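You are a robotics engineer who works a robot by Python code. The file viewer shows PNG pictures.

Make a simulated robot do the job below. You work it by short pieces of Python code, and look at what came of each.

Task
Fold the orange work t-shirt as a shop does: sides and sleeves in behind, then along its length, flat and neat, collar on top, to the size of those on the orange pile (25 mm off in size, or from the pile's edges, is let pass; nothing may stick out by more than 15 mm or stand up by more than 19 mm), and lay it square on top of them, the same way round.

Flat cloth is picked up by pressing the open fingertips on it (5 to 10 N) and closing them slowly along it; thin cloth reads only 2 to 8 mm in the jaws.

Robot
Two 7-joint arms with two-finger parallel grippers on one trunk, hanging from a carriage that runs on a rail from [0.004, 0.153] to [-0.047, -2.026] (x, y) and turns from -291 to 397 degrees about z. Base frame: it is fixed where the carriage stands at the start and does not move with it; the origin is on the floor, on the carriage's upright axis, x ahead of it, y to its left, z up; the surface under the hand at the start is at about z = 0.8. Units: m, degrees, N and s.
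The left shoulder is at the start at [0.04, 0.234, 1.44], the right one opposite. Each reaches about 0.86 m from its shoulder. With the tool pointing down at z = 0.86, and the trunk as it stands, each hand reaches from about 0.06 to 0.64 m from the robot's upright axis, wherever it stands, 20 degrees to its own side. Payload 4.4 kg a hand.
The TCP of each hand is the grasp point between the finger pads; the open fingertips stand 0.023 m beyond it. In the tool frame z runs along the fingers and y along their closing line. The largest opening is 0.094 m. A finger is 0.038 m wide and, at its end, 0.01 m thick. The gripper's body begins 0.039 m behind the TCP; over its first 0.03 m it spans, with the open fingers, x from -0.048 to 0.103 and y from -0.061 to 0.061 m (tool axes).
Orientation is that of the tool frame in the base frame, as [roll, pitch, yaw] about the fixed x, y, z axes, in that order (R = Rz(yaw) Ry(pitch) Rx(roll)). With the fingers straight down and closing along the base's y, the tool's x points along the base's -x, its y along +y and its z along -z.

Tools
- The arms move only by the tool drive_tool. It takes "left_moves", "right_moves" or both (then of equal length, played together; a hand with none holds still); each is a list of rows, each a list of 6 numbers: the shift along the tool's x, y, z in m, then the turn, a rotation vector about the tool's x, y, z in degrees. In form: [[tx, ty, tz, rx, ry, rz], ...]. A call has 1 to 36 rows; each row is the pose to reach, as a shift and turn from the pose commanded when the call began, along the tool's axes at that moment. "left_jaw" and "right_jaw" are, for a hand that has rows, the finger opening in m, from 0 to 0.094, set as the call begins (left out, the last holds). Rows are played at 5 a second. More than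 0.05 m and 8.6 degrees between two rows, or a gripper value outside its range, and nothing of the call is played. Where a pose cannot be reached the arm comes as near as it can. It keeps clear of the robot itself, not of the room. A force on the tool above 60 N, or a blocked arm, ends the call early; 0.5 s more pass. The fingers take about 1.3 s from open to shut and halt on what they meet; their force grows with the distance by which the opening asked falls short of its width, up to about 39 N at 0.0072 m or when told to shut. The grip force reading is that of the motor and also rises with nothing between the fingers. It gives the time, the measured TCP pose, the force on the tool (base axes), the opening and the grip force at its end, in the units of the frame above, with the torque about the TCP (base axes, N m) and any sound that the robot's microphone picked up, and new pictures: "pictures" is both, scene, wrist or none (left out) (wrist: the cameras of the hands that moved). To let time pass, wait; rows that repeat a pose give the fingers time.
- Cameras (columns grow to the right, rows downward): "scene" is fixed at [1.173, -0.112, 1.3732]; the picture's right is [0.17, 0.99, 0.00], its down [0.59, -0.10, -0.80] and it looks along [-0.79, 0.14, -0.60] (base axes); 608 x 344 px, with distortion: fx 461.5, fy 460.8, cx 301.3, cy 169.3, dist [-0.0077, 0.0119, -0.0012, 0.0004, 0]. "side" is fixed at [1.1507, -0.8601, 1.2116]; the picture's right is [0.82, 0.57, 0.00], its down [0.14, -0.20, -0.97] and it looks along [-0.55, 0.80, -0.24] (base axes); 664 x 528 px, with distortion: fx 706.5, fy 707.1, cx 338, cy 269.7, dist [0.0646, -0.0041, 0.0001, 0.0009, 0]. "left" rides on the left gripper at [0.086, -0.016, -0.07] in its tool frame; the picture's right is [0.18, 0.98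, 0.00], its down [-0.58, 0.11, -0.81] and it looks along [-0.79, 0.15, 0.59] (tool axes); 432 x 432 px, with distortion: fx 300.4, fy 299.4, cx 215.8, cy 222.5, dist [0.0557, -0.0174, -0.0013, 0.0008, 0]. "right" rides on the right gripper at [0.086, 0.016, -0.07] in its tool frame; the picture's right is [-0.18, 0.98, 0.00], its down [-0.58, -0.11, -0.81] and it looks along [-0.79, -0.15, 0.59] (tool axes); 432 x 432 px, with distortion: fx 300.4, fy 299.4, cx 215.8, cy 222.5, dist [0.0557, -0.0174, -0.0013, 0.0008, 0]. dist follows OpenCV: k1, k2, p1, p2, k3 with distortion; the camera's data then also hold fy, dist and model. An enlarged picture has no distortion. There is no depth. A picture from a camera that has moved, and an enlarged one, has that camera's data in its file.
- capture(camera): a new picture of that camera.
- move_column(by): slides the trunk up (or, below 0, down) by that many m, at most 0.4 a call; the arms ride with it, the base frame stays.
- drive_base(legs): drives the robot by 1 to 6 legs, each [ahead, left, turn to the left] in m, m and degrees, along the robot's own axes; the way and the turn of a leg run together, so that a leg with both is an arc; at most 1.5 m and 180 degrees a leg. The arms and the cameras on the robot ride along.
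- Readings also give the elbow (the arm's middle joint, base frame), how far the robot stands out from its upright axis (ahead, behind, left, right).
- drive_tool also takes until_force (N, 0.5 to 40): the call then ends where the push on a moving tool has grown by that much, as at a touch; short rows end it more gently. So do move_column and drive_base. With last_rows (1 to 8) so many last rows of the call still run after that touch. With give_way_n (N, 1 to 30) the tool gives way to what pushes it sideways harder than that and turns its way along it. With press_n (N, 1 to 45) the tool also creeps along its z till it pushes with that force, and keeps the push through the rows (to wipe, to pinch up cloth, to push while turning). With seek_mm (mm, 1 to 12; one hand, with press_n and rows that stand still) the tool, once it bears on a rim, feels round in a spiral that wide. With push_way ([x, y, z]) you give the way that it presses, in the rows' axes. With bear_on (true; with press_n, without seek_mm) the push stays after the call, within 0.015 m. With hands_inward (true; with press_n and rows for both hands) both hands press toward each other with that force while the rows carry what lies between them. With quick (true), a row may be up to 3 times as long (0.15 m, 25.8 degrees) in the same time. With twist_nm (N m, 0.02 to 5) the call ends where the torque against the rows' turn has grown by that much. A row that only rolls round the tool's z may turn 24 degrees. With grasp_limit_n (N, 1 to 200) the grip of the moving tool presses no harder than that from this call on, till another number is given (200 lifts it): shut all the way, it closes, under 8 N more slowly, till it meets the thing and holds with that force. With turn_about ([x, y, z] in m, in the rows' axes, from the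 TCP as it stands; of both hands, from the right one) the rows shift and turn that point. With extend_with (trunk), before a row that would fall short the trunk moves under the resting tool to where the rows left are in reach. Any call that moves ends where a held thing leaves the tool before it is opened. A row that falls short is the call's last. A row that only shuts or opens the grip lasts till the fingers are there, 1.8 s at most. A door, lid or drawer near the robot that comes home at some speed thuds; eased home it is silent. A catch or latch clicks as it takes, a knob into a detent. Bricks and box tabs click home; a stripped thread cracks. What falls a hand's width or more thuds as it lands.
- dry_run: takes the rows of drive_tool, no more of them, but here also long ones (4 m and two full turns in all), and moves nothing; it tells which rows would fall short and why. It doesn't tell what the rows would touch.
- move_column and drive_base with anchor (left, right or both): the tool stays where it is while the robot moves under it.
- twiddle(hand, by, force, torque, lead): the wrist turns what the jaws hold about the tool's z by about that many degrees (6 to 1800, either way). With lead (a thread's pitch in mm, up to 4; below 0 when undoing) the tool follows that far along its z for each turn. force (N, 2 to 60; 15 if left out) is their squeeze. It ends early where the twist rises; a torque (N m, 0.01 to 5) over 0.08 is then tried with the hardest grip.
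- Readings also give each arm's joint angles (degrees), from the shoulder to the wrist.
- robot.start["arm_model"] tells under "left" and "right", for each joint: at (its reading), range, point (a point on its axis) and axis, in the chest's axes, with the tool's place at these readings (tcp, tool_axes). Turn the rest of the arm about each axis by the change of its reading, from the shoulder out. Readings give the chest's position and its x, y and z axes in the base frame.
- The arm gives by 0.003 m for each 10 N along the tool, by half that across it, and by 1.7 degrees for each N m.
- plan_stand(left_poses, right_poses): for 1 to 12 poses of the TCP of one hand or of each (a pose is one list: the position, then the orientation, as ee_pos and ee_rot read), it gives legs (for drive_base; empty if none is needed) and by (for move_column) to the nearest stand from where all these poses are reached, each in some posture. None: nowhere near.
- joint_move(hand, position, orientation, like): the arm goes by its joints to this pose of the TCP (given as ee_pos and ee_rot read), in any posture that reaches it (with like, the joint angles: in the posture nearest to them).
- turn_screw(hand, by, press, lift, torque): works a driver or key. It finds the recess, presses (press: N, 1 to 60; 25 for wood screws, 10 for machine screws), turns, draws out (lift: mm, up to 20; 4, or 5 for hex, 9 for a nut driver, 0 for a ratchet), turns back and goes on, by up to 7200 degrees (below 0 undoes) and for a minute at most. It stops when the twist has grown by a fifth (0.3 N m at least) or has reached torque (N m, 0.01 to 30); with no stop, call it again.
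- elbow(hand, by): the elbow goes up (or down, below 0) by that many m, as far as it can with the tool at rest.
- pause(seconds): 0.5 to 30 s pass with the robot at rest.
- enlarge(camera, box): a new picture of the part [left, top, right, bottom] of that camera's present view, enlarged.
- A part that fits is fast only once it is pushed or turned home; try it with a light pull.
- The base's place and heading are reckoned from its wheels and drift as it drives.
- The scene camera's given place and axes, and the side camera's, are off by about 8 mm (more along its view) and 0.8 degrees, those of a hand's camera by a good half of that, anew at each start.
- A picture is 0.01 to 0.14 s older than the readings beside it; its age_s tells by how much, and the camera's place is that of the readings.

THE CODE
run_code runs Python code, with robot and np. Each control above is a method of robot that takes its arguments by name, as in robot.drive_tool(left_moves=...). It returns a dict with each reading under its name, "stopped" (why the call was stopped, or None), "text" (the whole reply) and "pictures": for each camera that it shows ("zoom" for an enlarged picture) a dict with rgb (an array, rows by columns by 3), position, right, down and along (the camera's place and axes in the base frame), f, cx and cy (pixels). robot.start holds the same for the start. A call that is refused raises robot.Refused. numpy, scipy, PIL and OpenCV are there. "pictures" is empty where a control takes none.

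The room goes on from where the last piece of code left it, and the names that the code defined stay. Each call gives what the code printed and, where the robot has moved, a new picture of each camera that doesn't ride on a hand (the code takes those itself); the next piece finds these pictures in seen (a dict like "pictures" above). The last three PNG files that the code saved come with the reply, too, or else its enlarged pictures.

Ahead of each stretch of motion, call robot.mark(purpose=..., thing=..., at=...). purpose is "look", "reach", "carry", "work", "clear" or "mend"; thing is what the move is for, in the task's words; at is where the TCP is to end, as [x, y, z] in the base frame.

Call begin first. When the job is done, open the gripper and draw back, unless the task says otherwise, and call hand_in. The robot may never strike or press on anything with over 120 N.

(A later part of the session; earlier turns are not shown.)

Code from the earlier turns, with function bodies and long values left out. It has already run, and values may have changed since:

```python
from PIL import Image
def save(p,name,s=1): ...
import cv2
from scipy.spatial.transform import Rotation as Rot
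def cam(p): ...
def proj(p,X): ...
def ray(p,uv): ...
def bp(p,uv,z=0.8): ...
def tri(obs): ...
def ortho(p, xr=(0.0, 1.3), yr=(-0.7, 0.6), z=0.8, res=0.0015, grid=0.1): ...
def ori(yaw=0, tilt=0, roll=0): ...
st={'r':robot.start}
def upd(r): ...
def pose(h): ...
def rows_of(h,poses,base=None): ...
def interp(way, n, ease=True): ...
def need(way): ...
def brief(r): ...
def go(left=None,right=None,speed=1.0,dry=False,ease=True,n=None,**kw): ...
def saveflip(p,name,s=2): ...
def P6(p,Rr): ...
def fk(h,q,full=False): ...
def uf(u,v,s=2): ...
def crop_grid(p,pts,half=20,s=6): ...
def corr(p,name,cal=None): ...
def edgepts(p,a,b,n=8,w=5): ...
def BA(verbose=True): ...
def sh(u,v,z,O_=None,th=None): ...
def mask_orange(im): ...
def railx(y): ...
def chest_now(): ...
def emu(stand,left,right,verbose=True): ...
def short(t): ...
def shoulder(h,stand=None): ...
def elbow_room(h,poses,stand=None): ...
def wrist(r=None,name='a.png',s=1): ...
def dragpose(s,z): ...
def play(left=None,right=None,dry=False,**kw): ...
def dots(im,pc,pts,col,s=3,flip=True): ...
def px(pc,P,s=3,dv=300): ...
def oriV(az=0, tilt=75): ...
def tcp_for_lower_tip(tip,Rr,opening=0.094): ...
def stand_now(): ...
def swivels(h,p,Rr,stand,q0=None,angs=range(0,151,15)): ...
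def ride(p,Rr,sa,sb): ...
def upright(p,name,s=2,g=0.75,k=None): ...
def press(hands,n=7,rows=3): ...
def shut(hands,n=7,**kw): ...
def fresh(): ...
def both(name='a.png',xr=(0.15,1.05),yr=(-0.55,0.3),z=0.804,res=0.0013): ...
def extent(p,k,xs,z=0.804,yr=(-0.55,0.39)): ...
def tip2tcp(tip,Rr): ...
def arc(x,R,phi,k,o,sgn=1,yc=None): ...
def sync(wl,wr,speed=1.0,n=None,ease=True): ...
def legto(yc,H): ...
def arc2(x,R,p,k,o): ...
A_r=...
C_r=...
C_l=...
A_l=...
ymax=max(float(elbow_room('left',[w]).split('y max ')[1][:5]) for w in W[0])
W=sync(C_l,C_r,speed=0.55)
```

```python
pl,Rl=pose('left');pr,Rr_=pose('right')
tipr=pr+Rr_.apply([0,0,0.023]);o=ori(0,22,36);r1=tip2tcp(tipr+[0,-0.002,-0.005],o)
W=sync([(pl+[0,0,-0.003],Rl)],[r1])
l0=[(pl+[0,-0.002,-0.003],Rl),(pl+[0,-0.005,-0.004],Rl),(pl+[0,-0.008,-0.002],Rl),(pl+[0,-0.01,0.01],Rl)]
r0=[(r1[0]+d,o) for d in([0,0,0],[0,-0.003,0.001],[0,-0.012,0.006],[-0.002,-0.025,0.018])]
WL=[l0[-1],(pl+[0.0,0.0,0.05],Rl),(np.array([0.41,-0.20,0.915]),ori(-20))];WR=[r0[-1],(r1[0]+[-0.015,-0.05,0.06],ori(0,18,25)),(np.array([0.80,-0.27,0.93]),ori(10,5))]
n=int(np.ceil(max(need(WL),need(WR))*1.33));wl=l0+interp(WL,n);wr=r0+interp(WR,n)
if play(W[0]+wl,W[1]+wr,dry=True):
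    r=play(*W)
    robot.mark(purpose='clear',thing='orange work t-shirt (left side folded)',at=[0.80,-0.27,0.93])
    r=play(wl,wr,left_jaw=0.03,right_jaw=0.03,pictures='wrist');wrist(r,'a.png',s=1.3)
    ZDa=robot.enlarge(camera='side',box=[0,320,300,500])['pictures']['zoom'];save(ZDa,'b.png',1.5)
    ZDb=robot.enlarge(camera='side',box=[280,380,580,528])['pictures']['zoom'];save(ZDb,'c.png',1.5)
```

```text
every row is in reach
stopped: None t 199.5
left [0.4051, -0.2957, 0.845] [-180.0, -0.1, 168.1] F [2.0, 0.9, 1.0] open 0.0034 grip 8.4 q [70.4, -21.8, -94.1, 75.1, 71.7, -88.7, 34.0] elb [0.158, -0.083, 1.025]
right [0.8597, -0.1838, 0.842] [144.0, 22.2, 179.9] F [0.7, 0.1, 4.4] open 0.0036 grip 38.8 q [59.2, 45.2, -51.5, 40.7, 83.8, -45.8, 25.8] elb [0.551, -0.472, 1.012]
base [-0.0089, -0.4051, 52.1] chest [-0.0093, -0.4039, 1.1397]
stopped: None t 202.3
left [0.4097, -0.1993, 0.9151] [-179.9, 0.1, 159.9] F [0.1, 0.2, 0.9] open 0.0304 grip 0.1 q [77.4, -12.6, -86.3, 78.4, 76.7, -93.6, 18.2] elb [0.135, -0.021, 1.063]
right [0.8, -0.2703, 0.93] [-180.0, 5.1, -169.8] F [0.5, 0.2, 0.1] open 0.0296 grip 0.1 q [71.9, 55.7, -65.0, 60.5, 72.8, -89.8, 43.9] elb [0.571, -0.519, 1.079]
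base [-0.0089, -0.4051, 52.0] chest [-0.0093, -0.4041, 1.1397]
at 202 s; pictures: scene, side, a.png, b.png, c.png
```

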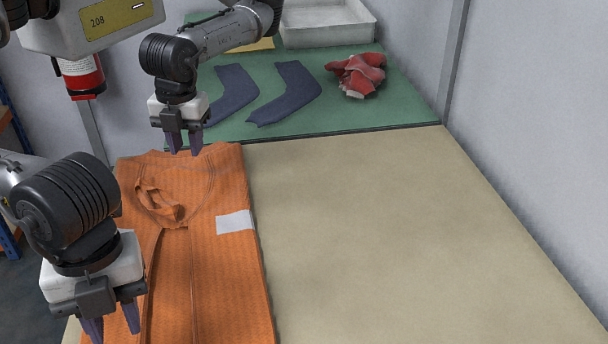

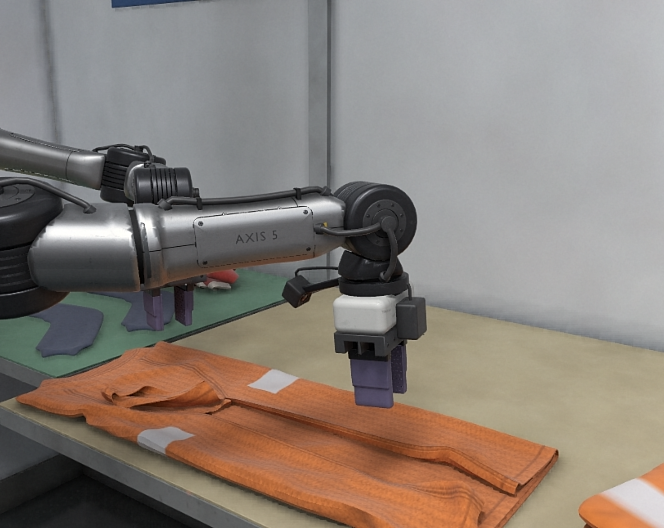

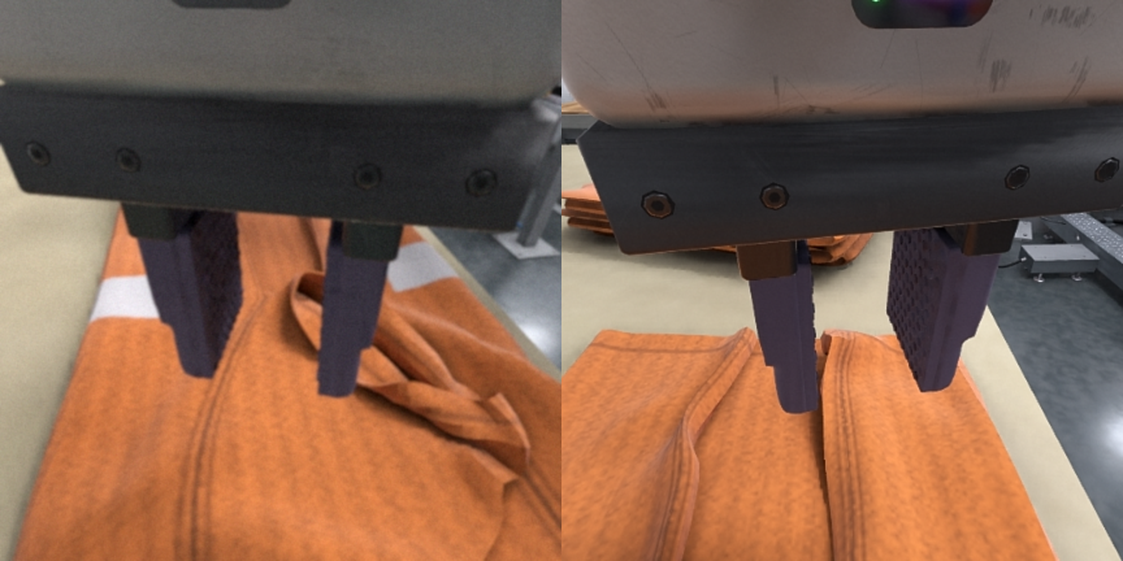

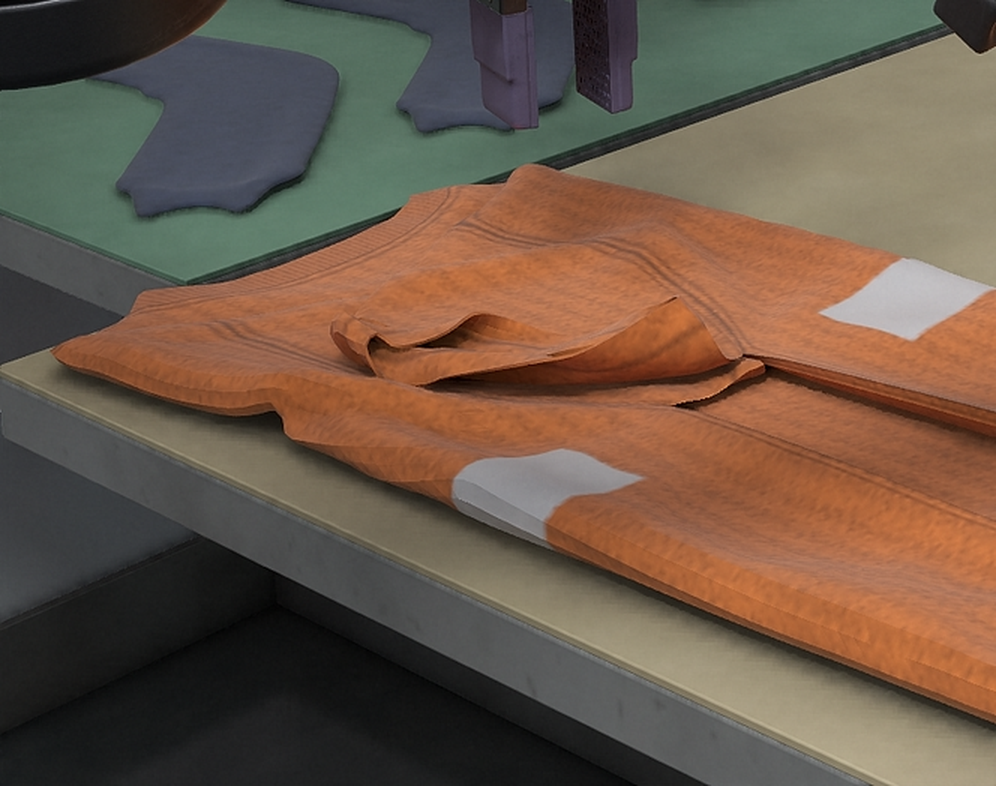

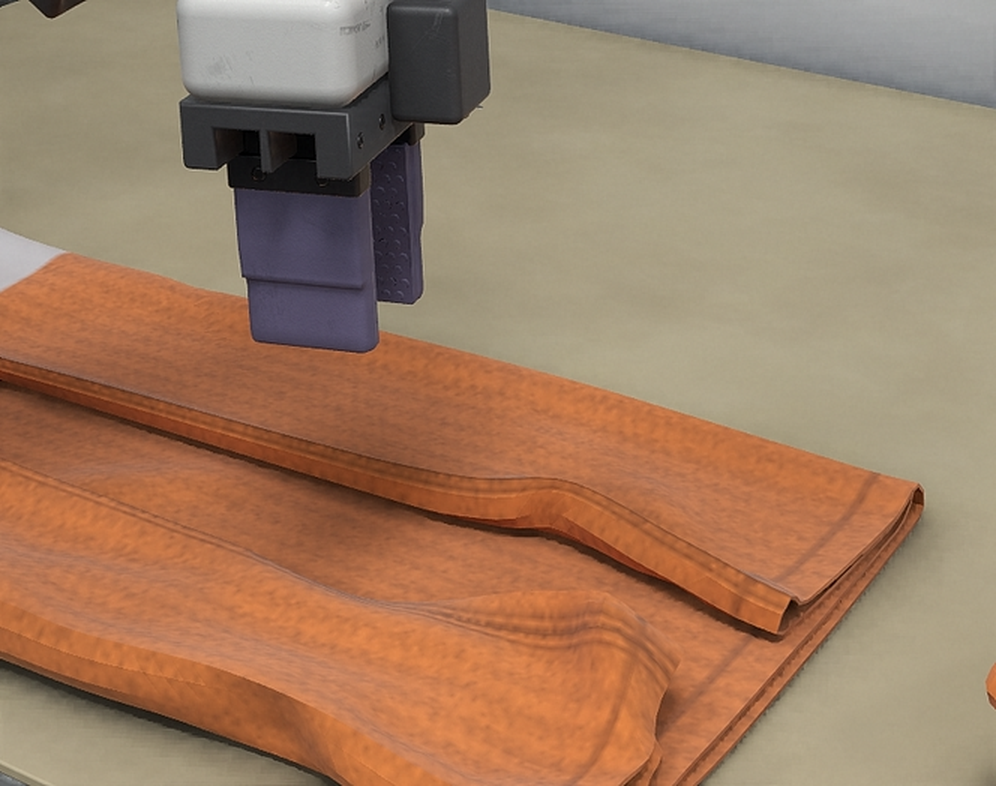

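```python
ZS=robot.enlarge(camera='scene',box=[110,150,240,240])['pictures']['zoom'];save(ZS,'a.png',1.6)
Rc_=r['pictures']['right'];Lc_=r['pictures']['left']
Image.fromarray(np.hstack([ortho(corr(Lc_,'left'),xr=(0.35,0.62),yr=(-0.38,-0.11),z=0.815,res=0.0005,grid=0.05)[:540,:540],ortho(corr(Rc_,'right'),xr=(0.75,1.02),yr=(-0.38,-0.11),z=0.81,res=0.0005,grid=0.05)[:540,:540]])).save('b.png')
print(tri([(corr(ZDb,'side'),np.array([600,592])/1.5),(corr(Rc_,'right'),uf((835-561.6)/1.3,331/1.3,1))]))
```

```text
(array([ 0.89201834, -0.26611548,  0.84116879]), [array([ 0.5, -0.4]), array([-0.2, -0.3])])
at 202 s; pictures: a.png, b.png
```

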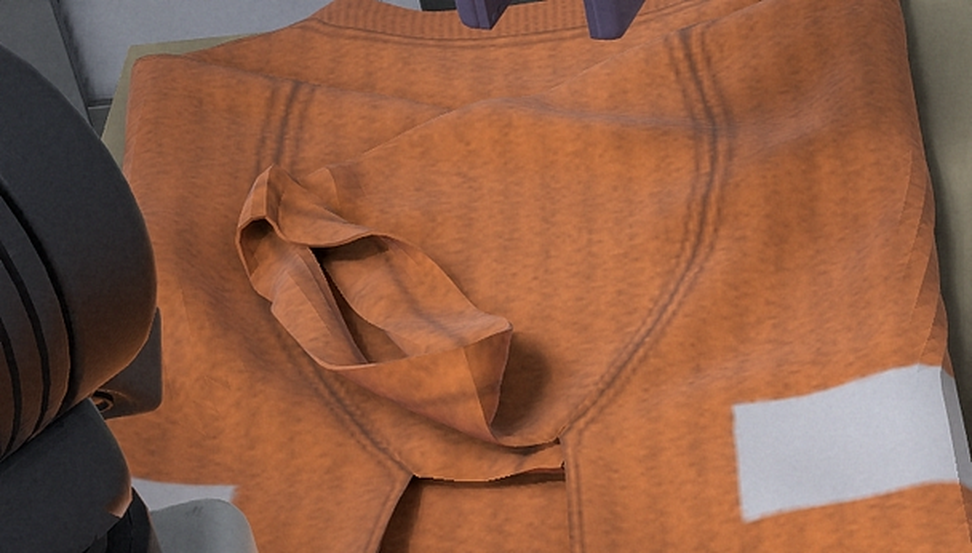

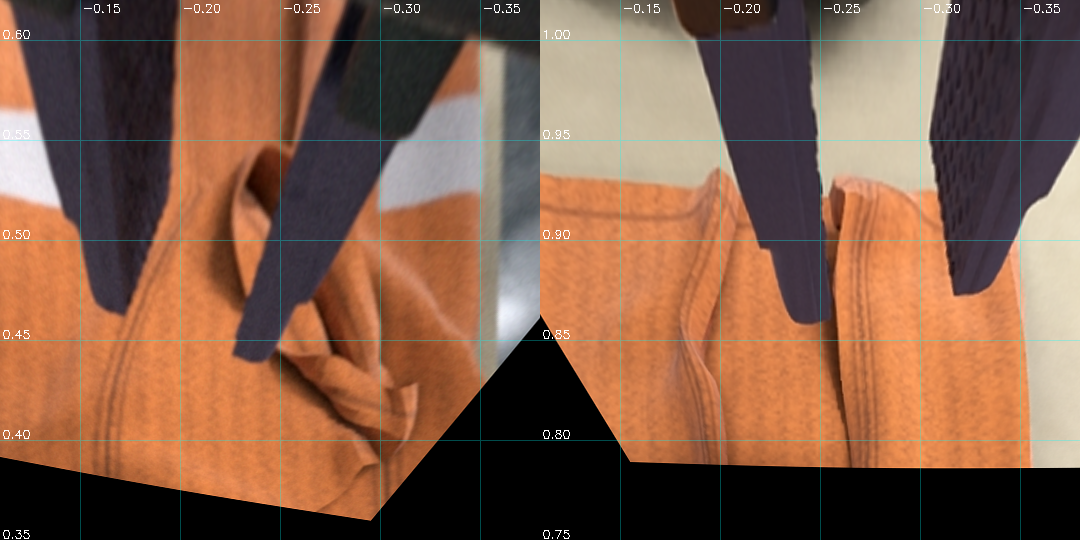

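```python
ZDc=robot.enlarge(camera='side',box=[415,463,505,528])['pictures']['zoom'];save(ZDc,'a.png',1.5)
Zr_=robot.enlarge(camera='right',box=[150,90,270,210])['pictures']['zoom'];saveflip(Zr_,'b.png')
a=corr(ZS,'scene');b=corr(ZDa,'side')
for nm,ua,ub in[('corner',(511,325),(677,297)),('tip',(270,167),(352,317)),('pit',(563,437),(745,356)),('mid',(370,235),(478,315))]:
    X,e=tri([(a,np.array(ua)/1.6),(b,np.array(ub)/1.5)]);print(nm,X.round(4),e)
```

```text
corner [ 0.4975 -0.2234  0.8371] [array([0.5, 1.7]), array([-0.8, -1.1])]
tip [ 0.3965 -0.3034  0.8321] [array([1. , 3.2]), array([-1.5, -2.4])]
pit [ 0.5228 -0.2116  0.8136] [array([0.3, 1. ]), array([-0.5, -0.6])]
mid [ 0.4334 -0.2703  0.8293] [array([0.2, 0.6]), array([-0.3, -0.4])]
at 202 s; pictures: a.png, b.png
```

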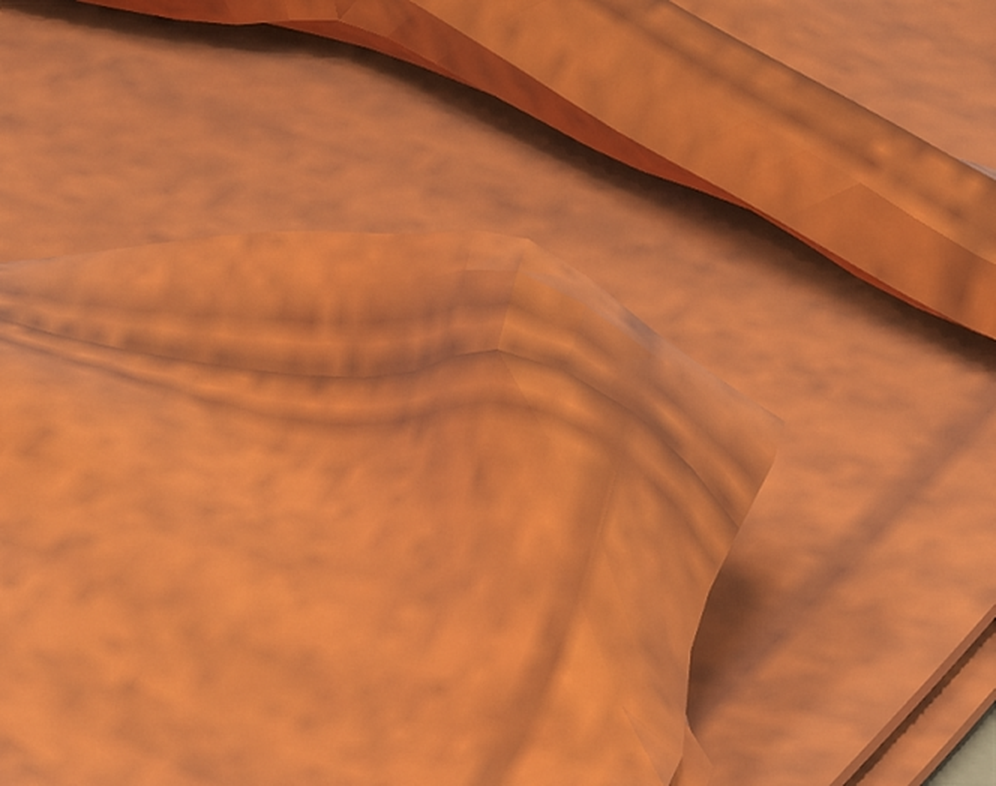

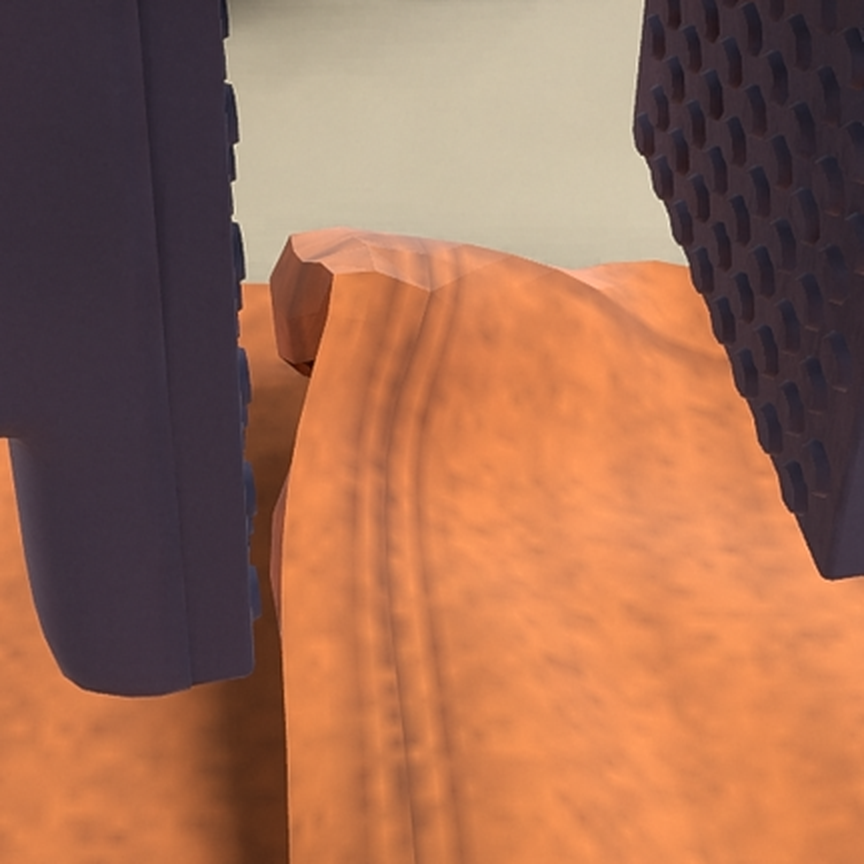

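```python
Zp=robot.enlarge(camera='right',box=[170,170,400,300])['pictures']['zoom']
im=cv2.resize(np.ascontiguousarray(Zp['rgb'][::-1,::-1]),(1296,1296),interpolation=cv2.INTER_CUBIC);im=np.clip(255*(im/255.)**0.65,0,255).astype(np.uint8)
dots(im,corr(Zp,'right'),[[1.096,-0.284,0.81],[1.096,-0.284,0.80],[1.0,-0.247,0.829],[1.0,-0.247,0.80]],(0,255,0));Image.fromarray(im[300:950]).save('a.png')
Image.fromarray(ortho(corr(Zp,'right'),xr=(0.95,1.3),yr=(-0.38,0.0),z=0.803,res=0.0005,grid=0.05)).save('b.png')
```

```text
at 202 s; pictures: a.png, b.png
```

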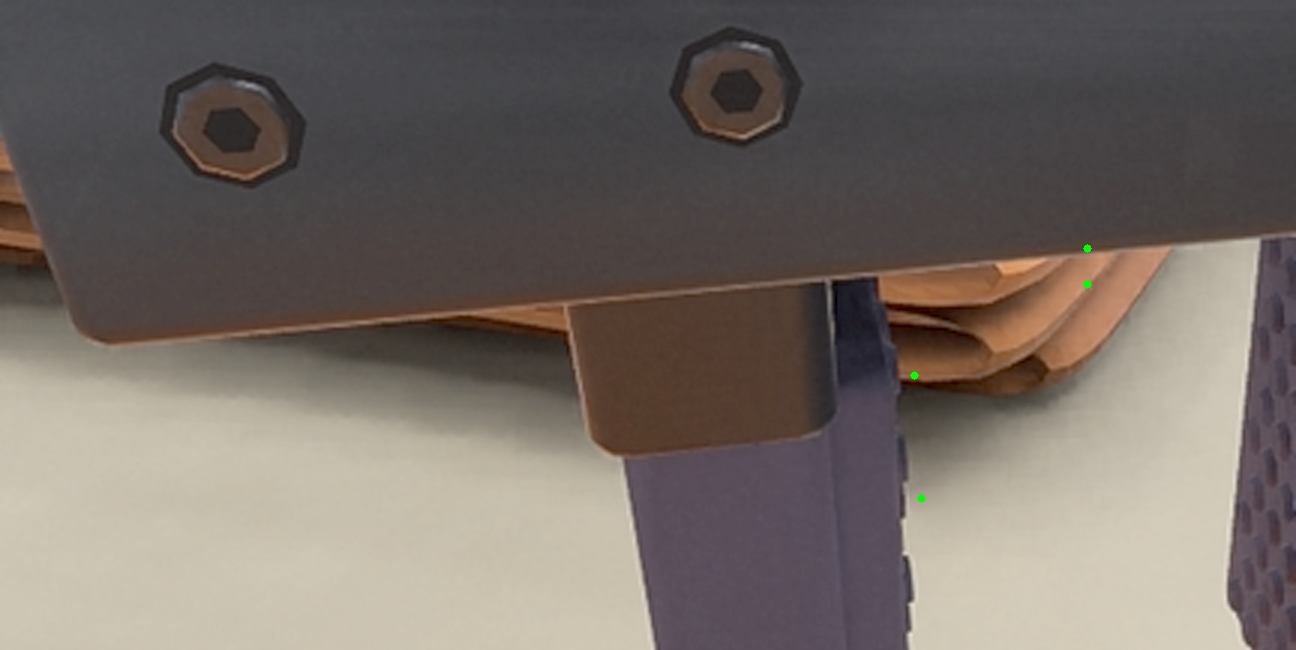

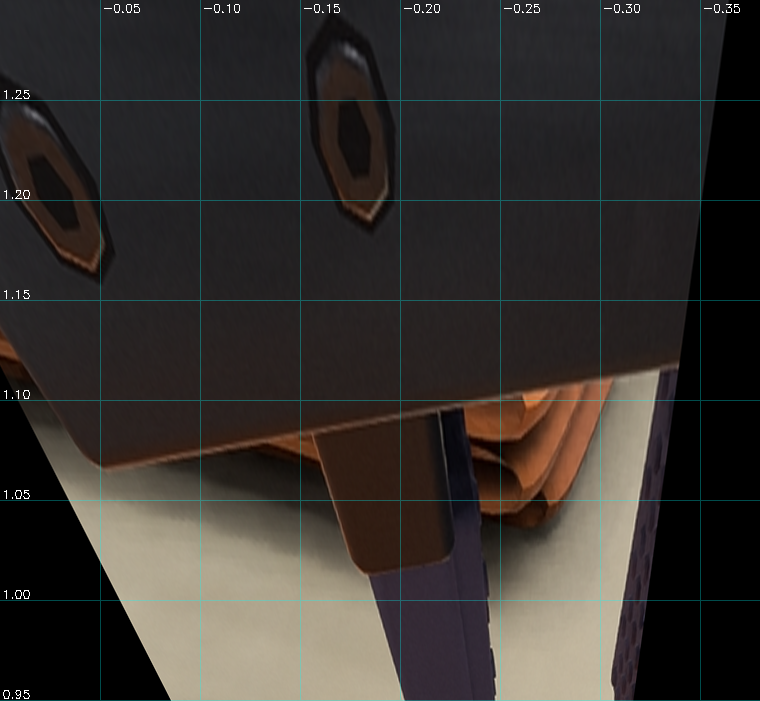

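```python
o=oriV(12,66)
tips=[[0.888,-0.272,0.87],[0.892,-0.270,0.835],[0.897,-0.268,0.8125]]
wr=[(tcp_for_lower_tip(t,o),o) for t in tips]
wl=[(np.array([0.385,-0.13,0.93]),ori(15)),(np.array([0.38,-0.11,0.935]),ori(25)),(np.array([0.378,-0.10,0.94]),ori(30))]
W=sync(wl,wr);print(len(W[0]),elbow_room('right',W[1]))
if play(*W,dry=True):
    robot.mark(purpose='work',thing='orange work t-shirt (smooth the hump at the hem)',at=[float(x) for x in wr[-1][0]])
    r=play(*W,right_jaw=0.094,pictures='wrist');upright(r['pictures']['right'],'a.png')
    z=robot.enlarge(camera='side',box=[380,440,520,528])['pictures']['zoom'];save(z,'b.png',1.3)
```

```text
19 reach max 0.636, elbow y max -0.216, z min 0.880
every row is in reach
stopped: None t 206.5
left [0.378, -0.1003, 0.9411] [-180.0, -0.1, -149.9] F [1.6, 1.8, 0.4] open 0.0304 grip 0.0 q [77.5, -0.8, -80.2, 84.0, 76.5, -98.3, 60.8] elb [0.085, 0.038, 1.063]
right [0.8958, -0.2672, 0.8687] [-114.1, 0.0, -78.1] F [2.0, 0.4, 6.9] open 0.094 grip 0.1 q [67.7, 58.1, -89.0, 64.0, 10.1, -42.7, 5.8] elb [0.565, -0.539, 1.055]
base [-0.0089, -0.4051, 52.1] chest [-0.0093, -0.4037, 1.1391]
at 207 s; pictures: scene, side, a.png, b.png
```

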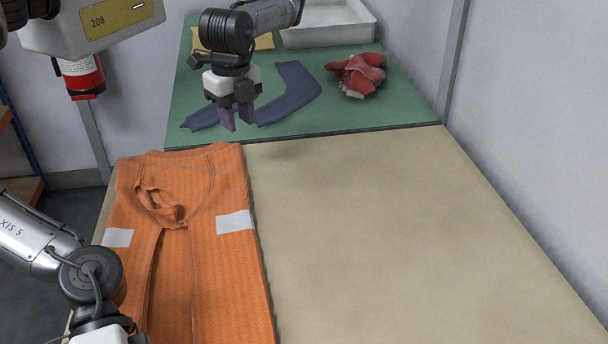

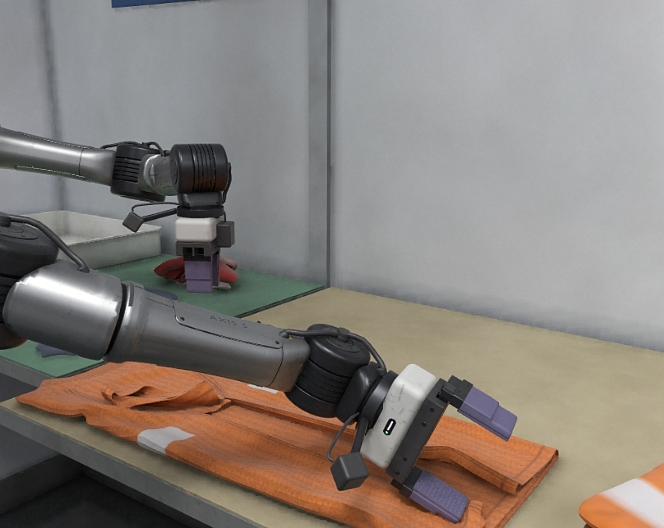

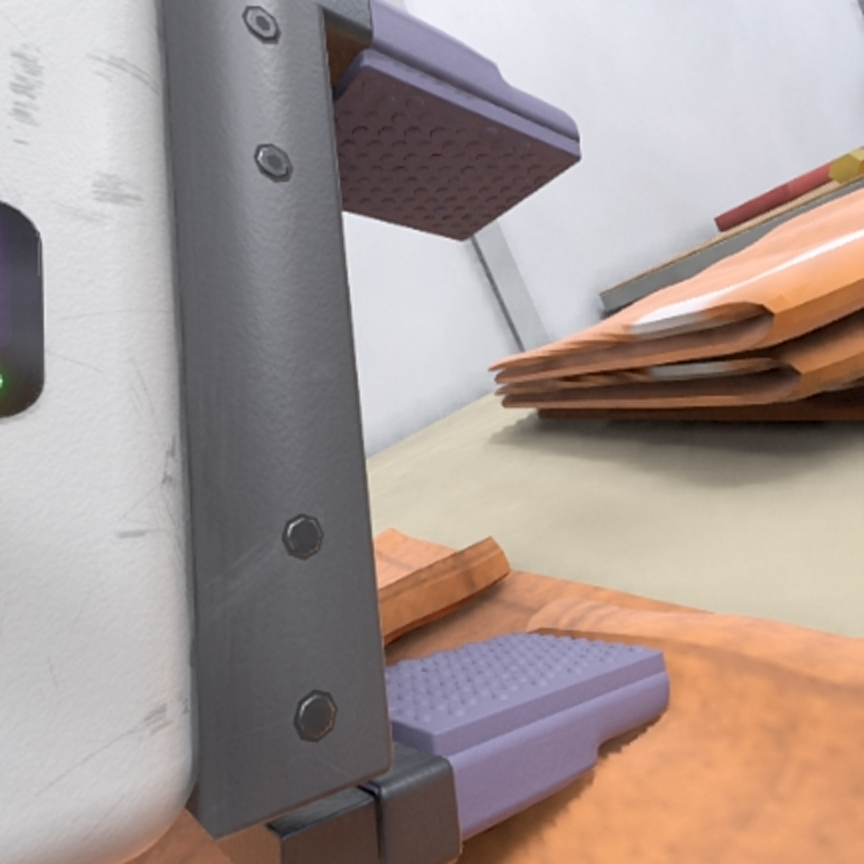

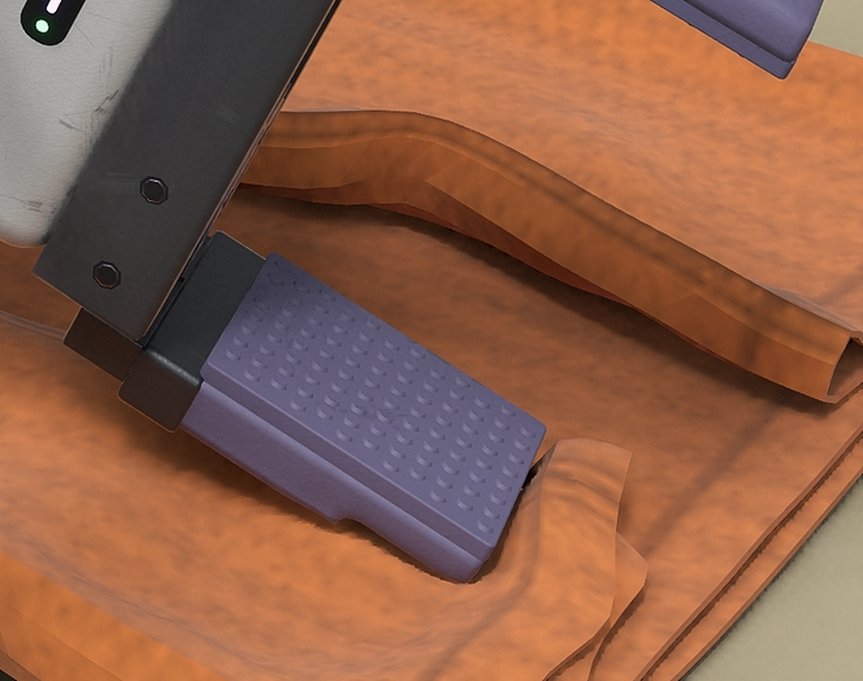

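```python
pr,Rr_=pose('right')
wr=[(pr+np.array(d),Rr_) for d in([0.004,0.001,0.0006],[0.010,0.003,0.0008],[0.016,0.005,0.0008],[0.021,0.007,0.0005],[0.022,0.008,0.002],[0.02,0.008,0.015],[0.005,0.0,0.04],[-0.025,-0.012,0.062],[-0.06,-0.025,0.075],[-0.075,-0.03,0.08])]
r=play(right=wr,pictures='wrist');upright(r['pictures']['right'],'a.png')
z=robot.enlarge(camera='side',box=[400,440,540,528])['pictures']['zoom'];save(z,'b.png',1.3)
```

```text
stopped: None t 209.0
left [0.3782, -0.1006, 0.9408] [-180.0, -0.1, -150.0] F [0.9, 0.1, 0.3] open 0.0304 grip 0.0 q [77.5, -0.8, -80.3, 83.9, 76.4, -98.3, 60.7] elb [0.085, 0.038, 1.063]
right [0.822, -0.298, 0.9493] [-114.1, -0.1, -78.2] F [1.6, -0.2, 4.7] open 0.094 grip 0.0 q [73.4, 72.2, -88.7, 93.1, 13.8, -58.8, 2.4] elb [0.559, -0.622, 1.099]
base [-0.0089, -0.4051, 52.1] chest [-0.0092, -0.4039, 1.1392]
at 209 s; pictures: scene, side, a.png, b.png
```

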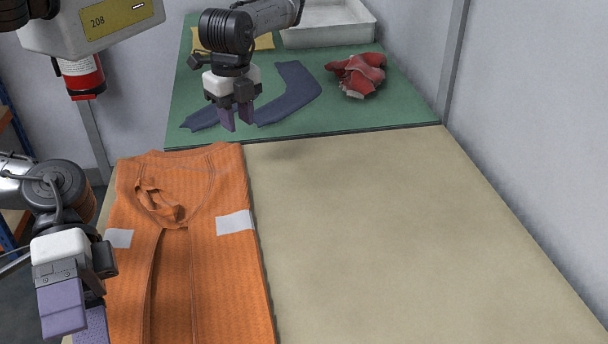

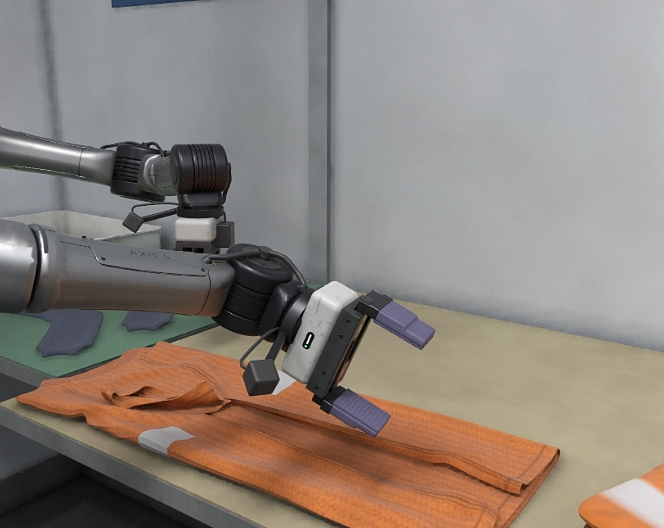

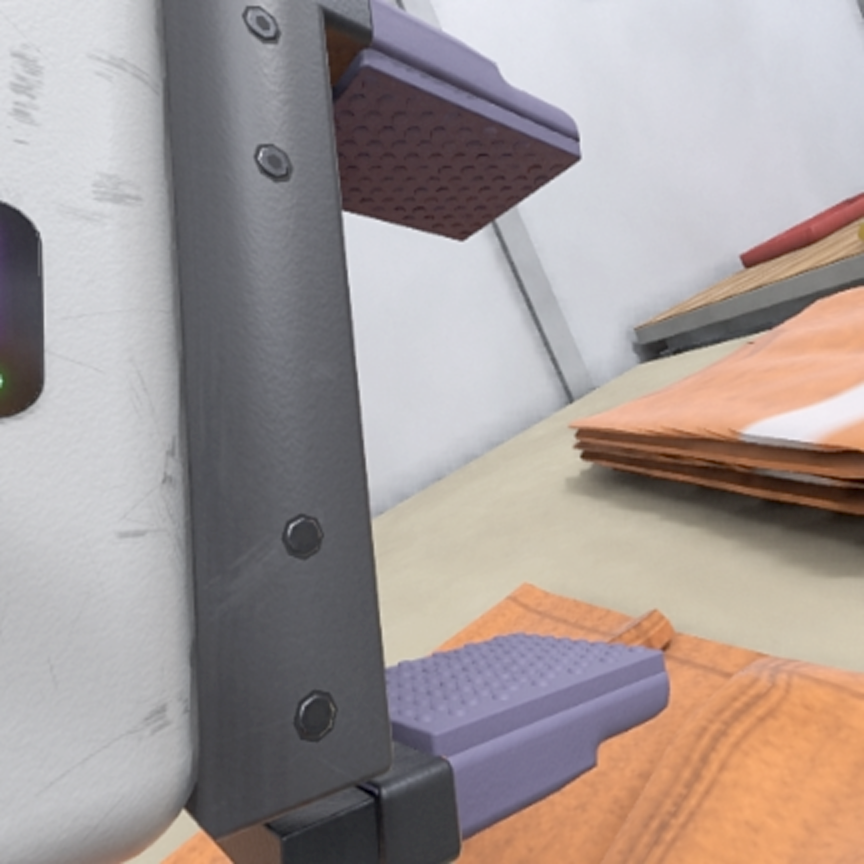

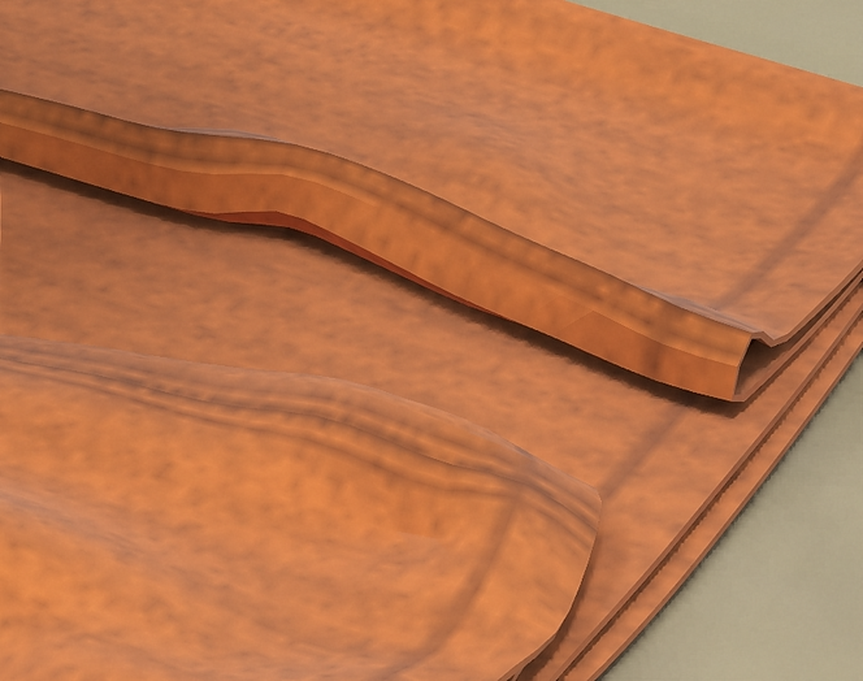

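```python
nrm=np.array([0.58,-0.81,0]);s0_=np.array([0.452,-0.178,0.8405])
wr=[(np.array([0.62,-0.24,0.95]),Rot.from_euler('z',-30,degrees=True)*oriV(0,25)),(s0_+[0.01,0,0.045],ori(38)),(s0_,ori(36))]
wl=[(np.array([0.365,-0.04,0.96]),ori(40)),(np.array([0.36,-0.015,0.965]),ori(50)),(np.array([0.36,-0.015,0.965]),ori(50))]
W=sync(wl,wr)
sw=[(s0_+nrm*d-np.array([0,0,0.003*d/0.14]),ori(36)) for d in np.linspace(0.012,0.14,9)]+[(s0_+nrm*0.15+[0,0,0.015],ori(38)),(s0_+nrm*0.15+[-0.01,0,0.045],ori(44)),(s0_+nrm*0.15+[-0.025,-0.005,0.075],ori(50))]
wl=W[0]+[W[0][-1]]*len(sw);wr=W[1]+sw;print(len(wr),elbow_room('right',wr))
if play(wl,wr,dry=True):
    robot.mark(purpose='work',thing='orange work t-shirt (stroke the sleeve flat)',at=[float(x) for x in sw[8][0]])
    r=play(wl,wr,right_jaw=0.024)
    ZS=robot.enlarge(camera='scene',box=[110,150,240,240])['pictures']['zoom'];save(ZS,'a.png',1.6)
    ZDa=robot.enlarge(camera='side',box=[0,320,300,500])['pictures']['zoom'];save(ZDa,'b.png',1.5)
```

```text
28 reach max 0.520, elbow y max -0.141, z min 0.794
every row is in reach
stopped: None t 215.1
left [0.3606, -0.0151, 0.9647] [179.8, 0.2, -130.2] F [1.0, 1.0, -0.1] open 0.0304 grip 0.1 q [78.8, 6.4, -76.4, 81.8, 76.8, -100.5, 70.7] elb [0.05, 0.071, 1.075]
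right [0.5138, -0.3045, 0.9162] [179.9, 0.3, -130.0] F [0.3, 1.1, 0.5] open 0.0244 grip 0.0 q [59.9, 72.2, -66.5, 124.6, 79.5, -90.4, 52.4] elb [0.5529, -0.63, 1.08]
base [-0.0089, -0.4051, 52.1] chest [-0.0092, -0.4037, 1.1405]
at 215 s; pictures: scene, side, a.png, b.png
```

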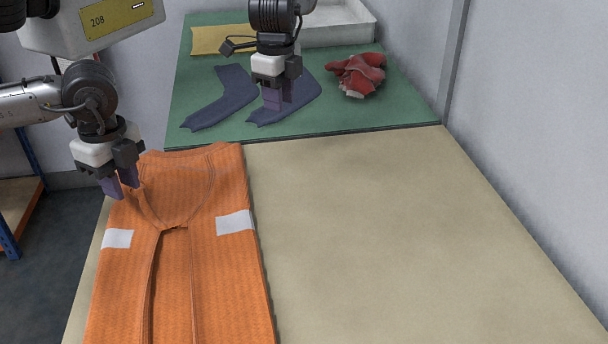

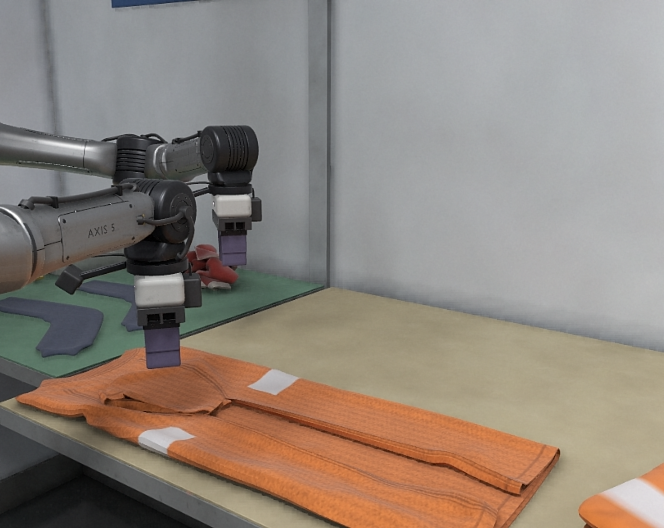

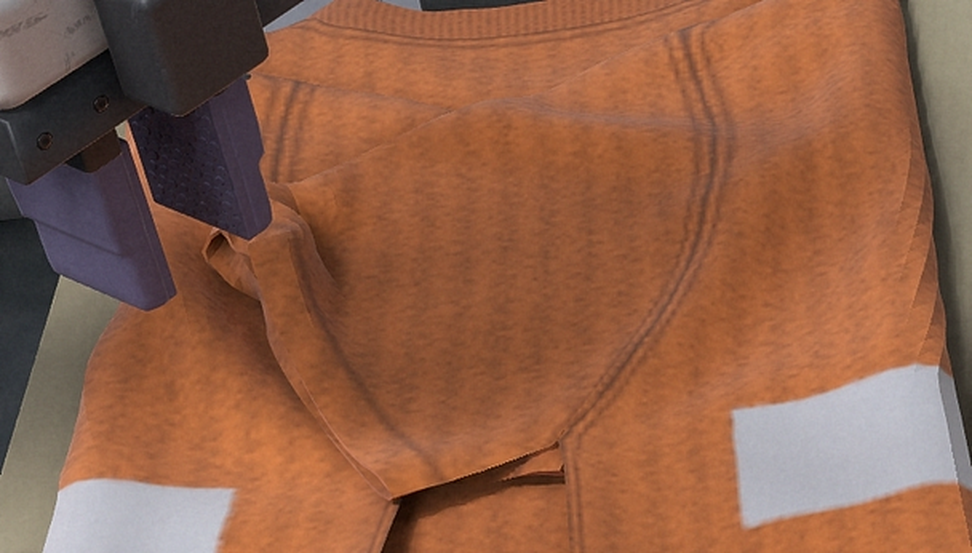

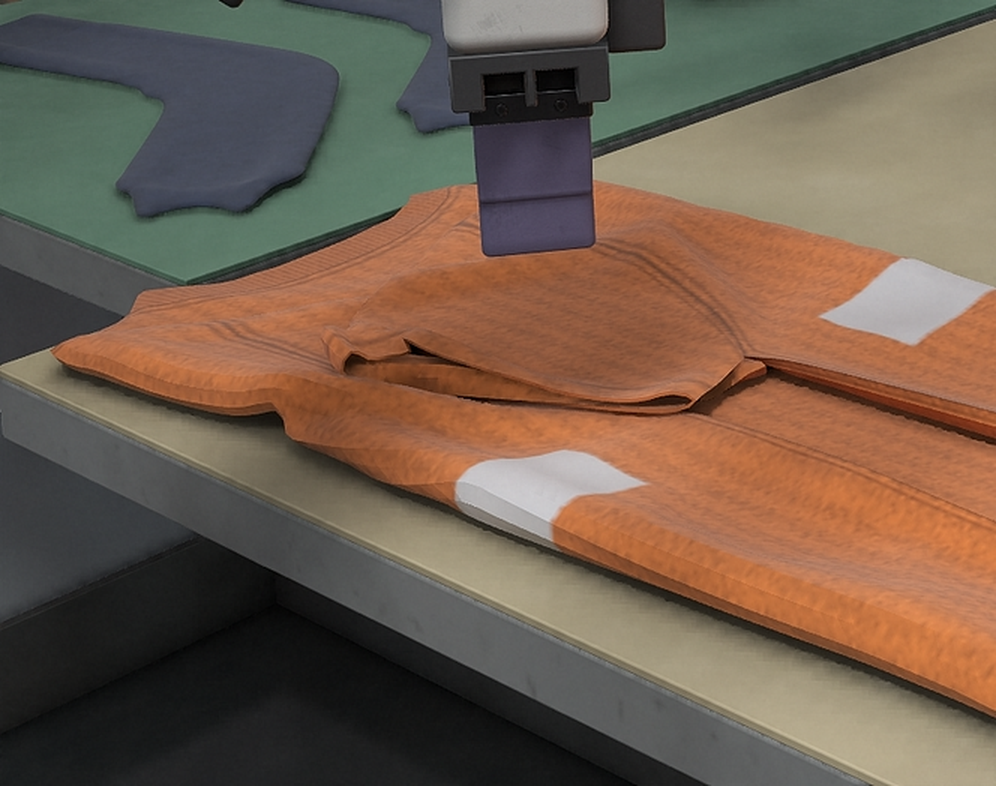

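```python
F=both('a.png',xr=(0.15,1.3),yr=(-0.5,0.35),z=0.804,res=0.0014)
Image.fromarray(F['scene']['rgb']).resize((1216,688),Image.LANCZOS).save('b.png')
Image.fromarray(F['side']['rgb']).resize((1328,1056),Image.LANCZOS).save('c.png')
brief(st['r'])
```

```text
stopped: None t 215.1
left [0.3606, -0.0151, 0.9647] [179.8, 0.2, -130.2] F [1.0, 1.0, -0.1] open 0.0304 grip 0.1 q [78.8, 6.4, -76.4, 81.8, 76.8, -100.5, 70.7] elb [0.05, 0.071, 1.075]
right [0.5138, -0.3045, 0.9162] [179.9, 0.3, -130.0] F [0.3, 1.1, 0.5] open 0.0244 grip 0.0 q [59.9, 72.2, -66.5, 124.6, 79.5, -90.4, 52.4] elb [0.5529, -0.63, 1.08]
base [-0.0089, -0.4051, 52.1] chest [-0.0092, -0.4037, 1.1405]
at 215 s; pictures: a.png, b.png, c.png
```

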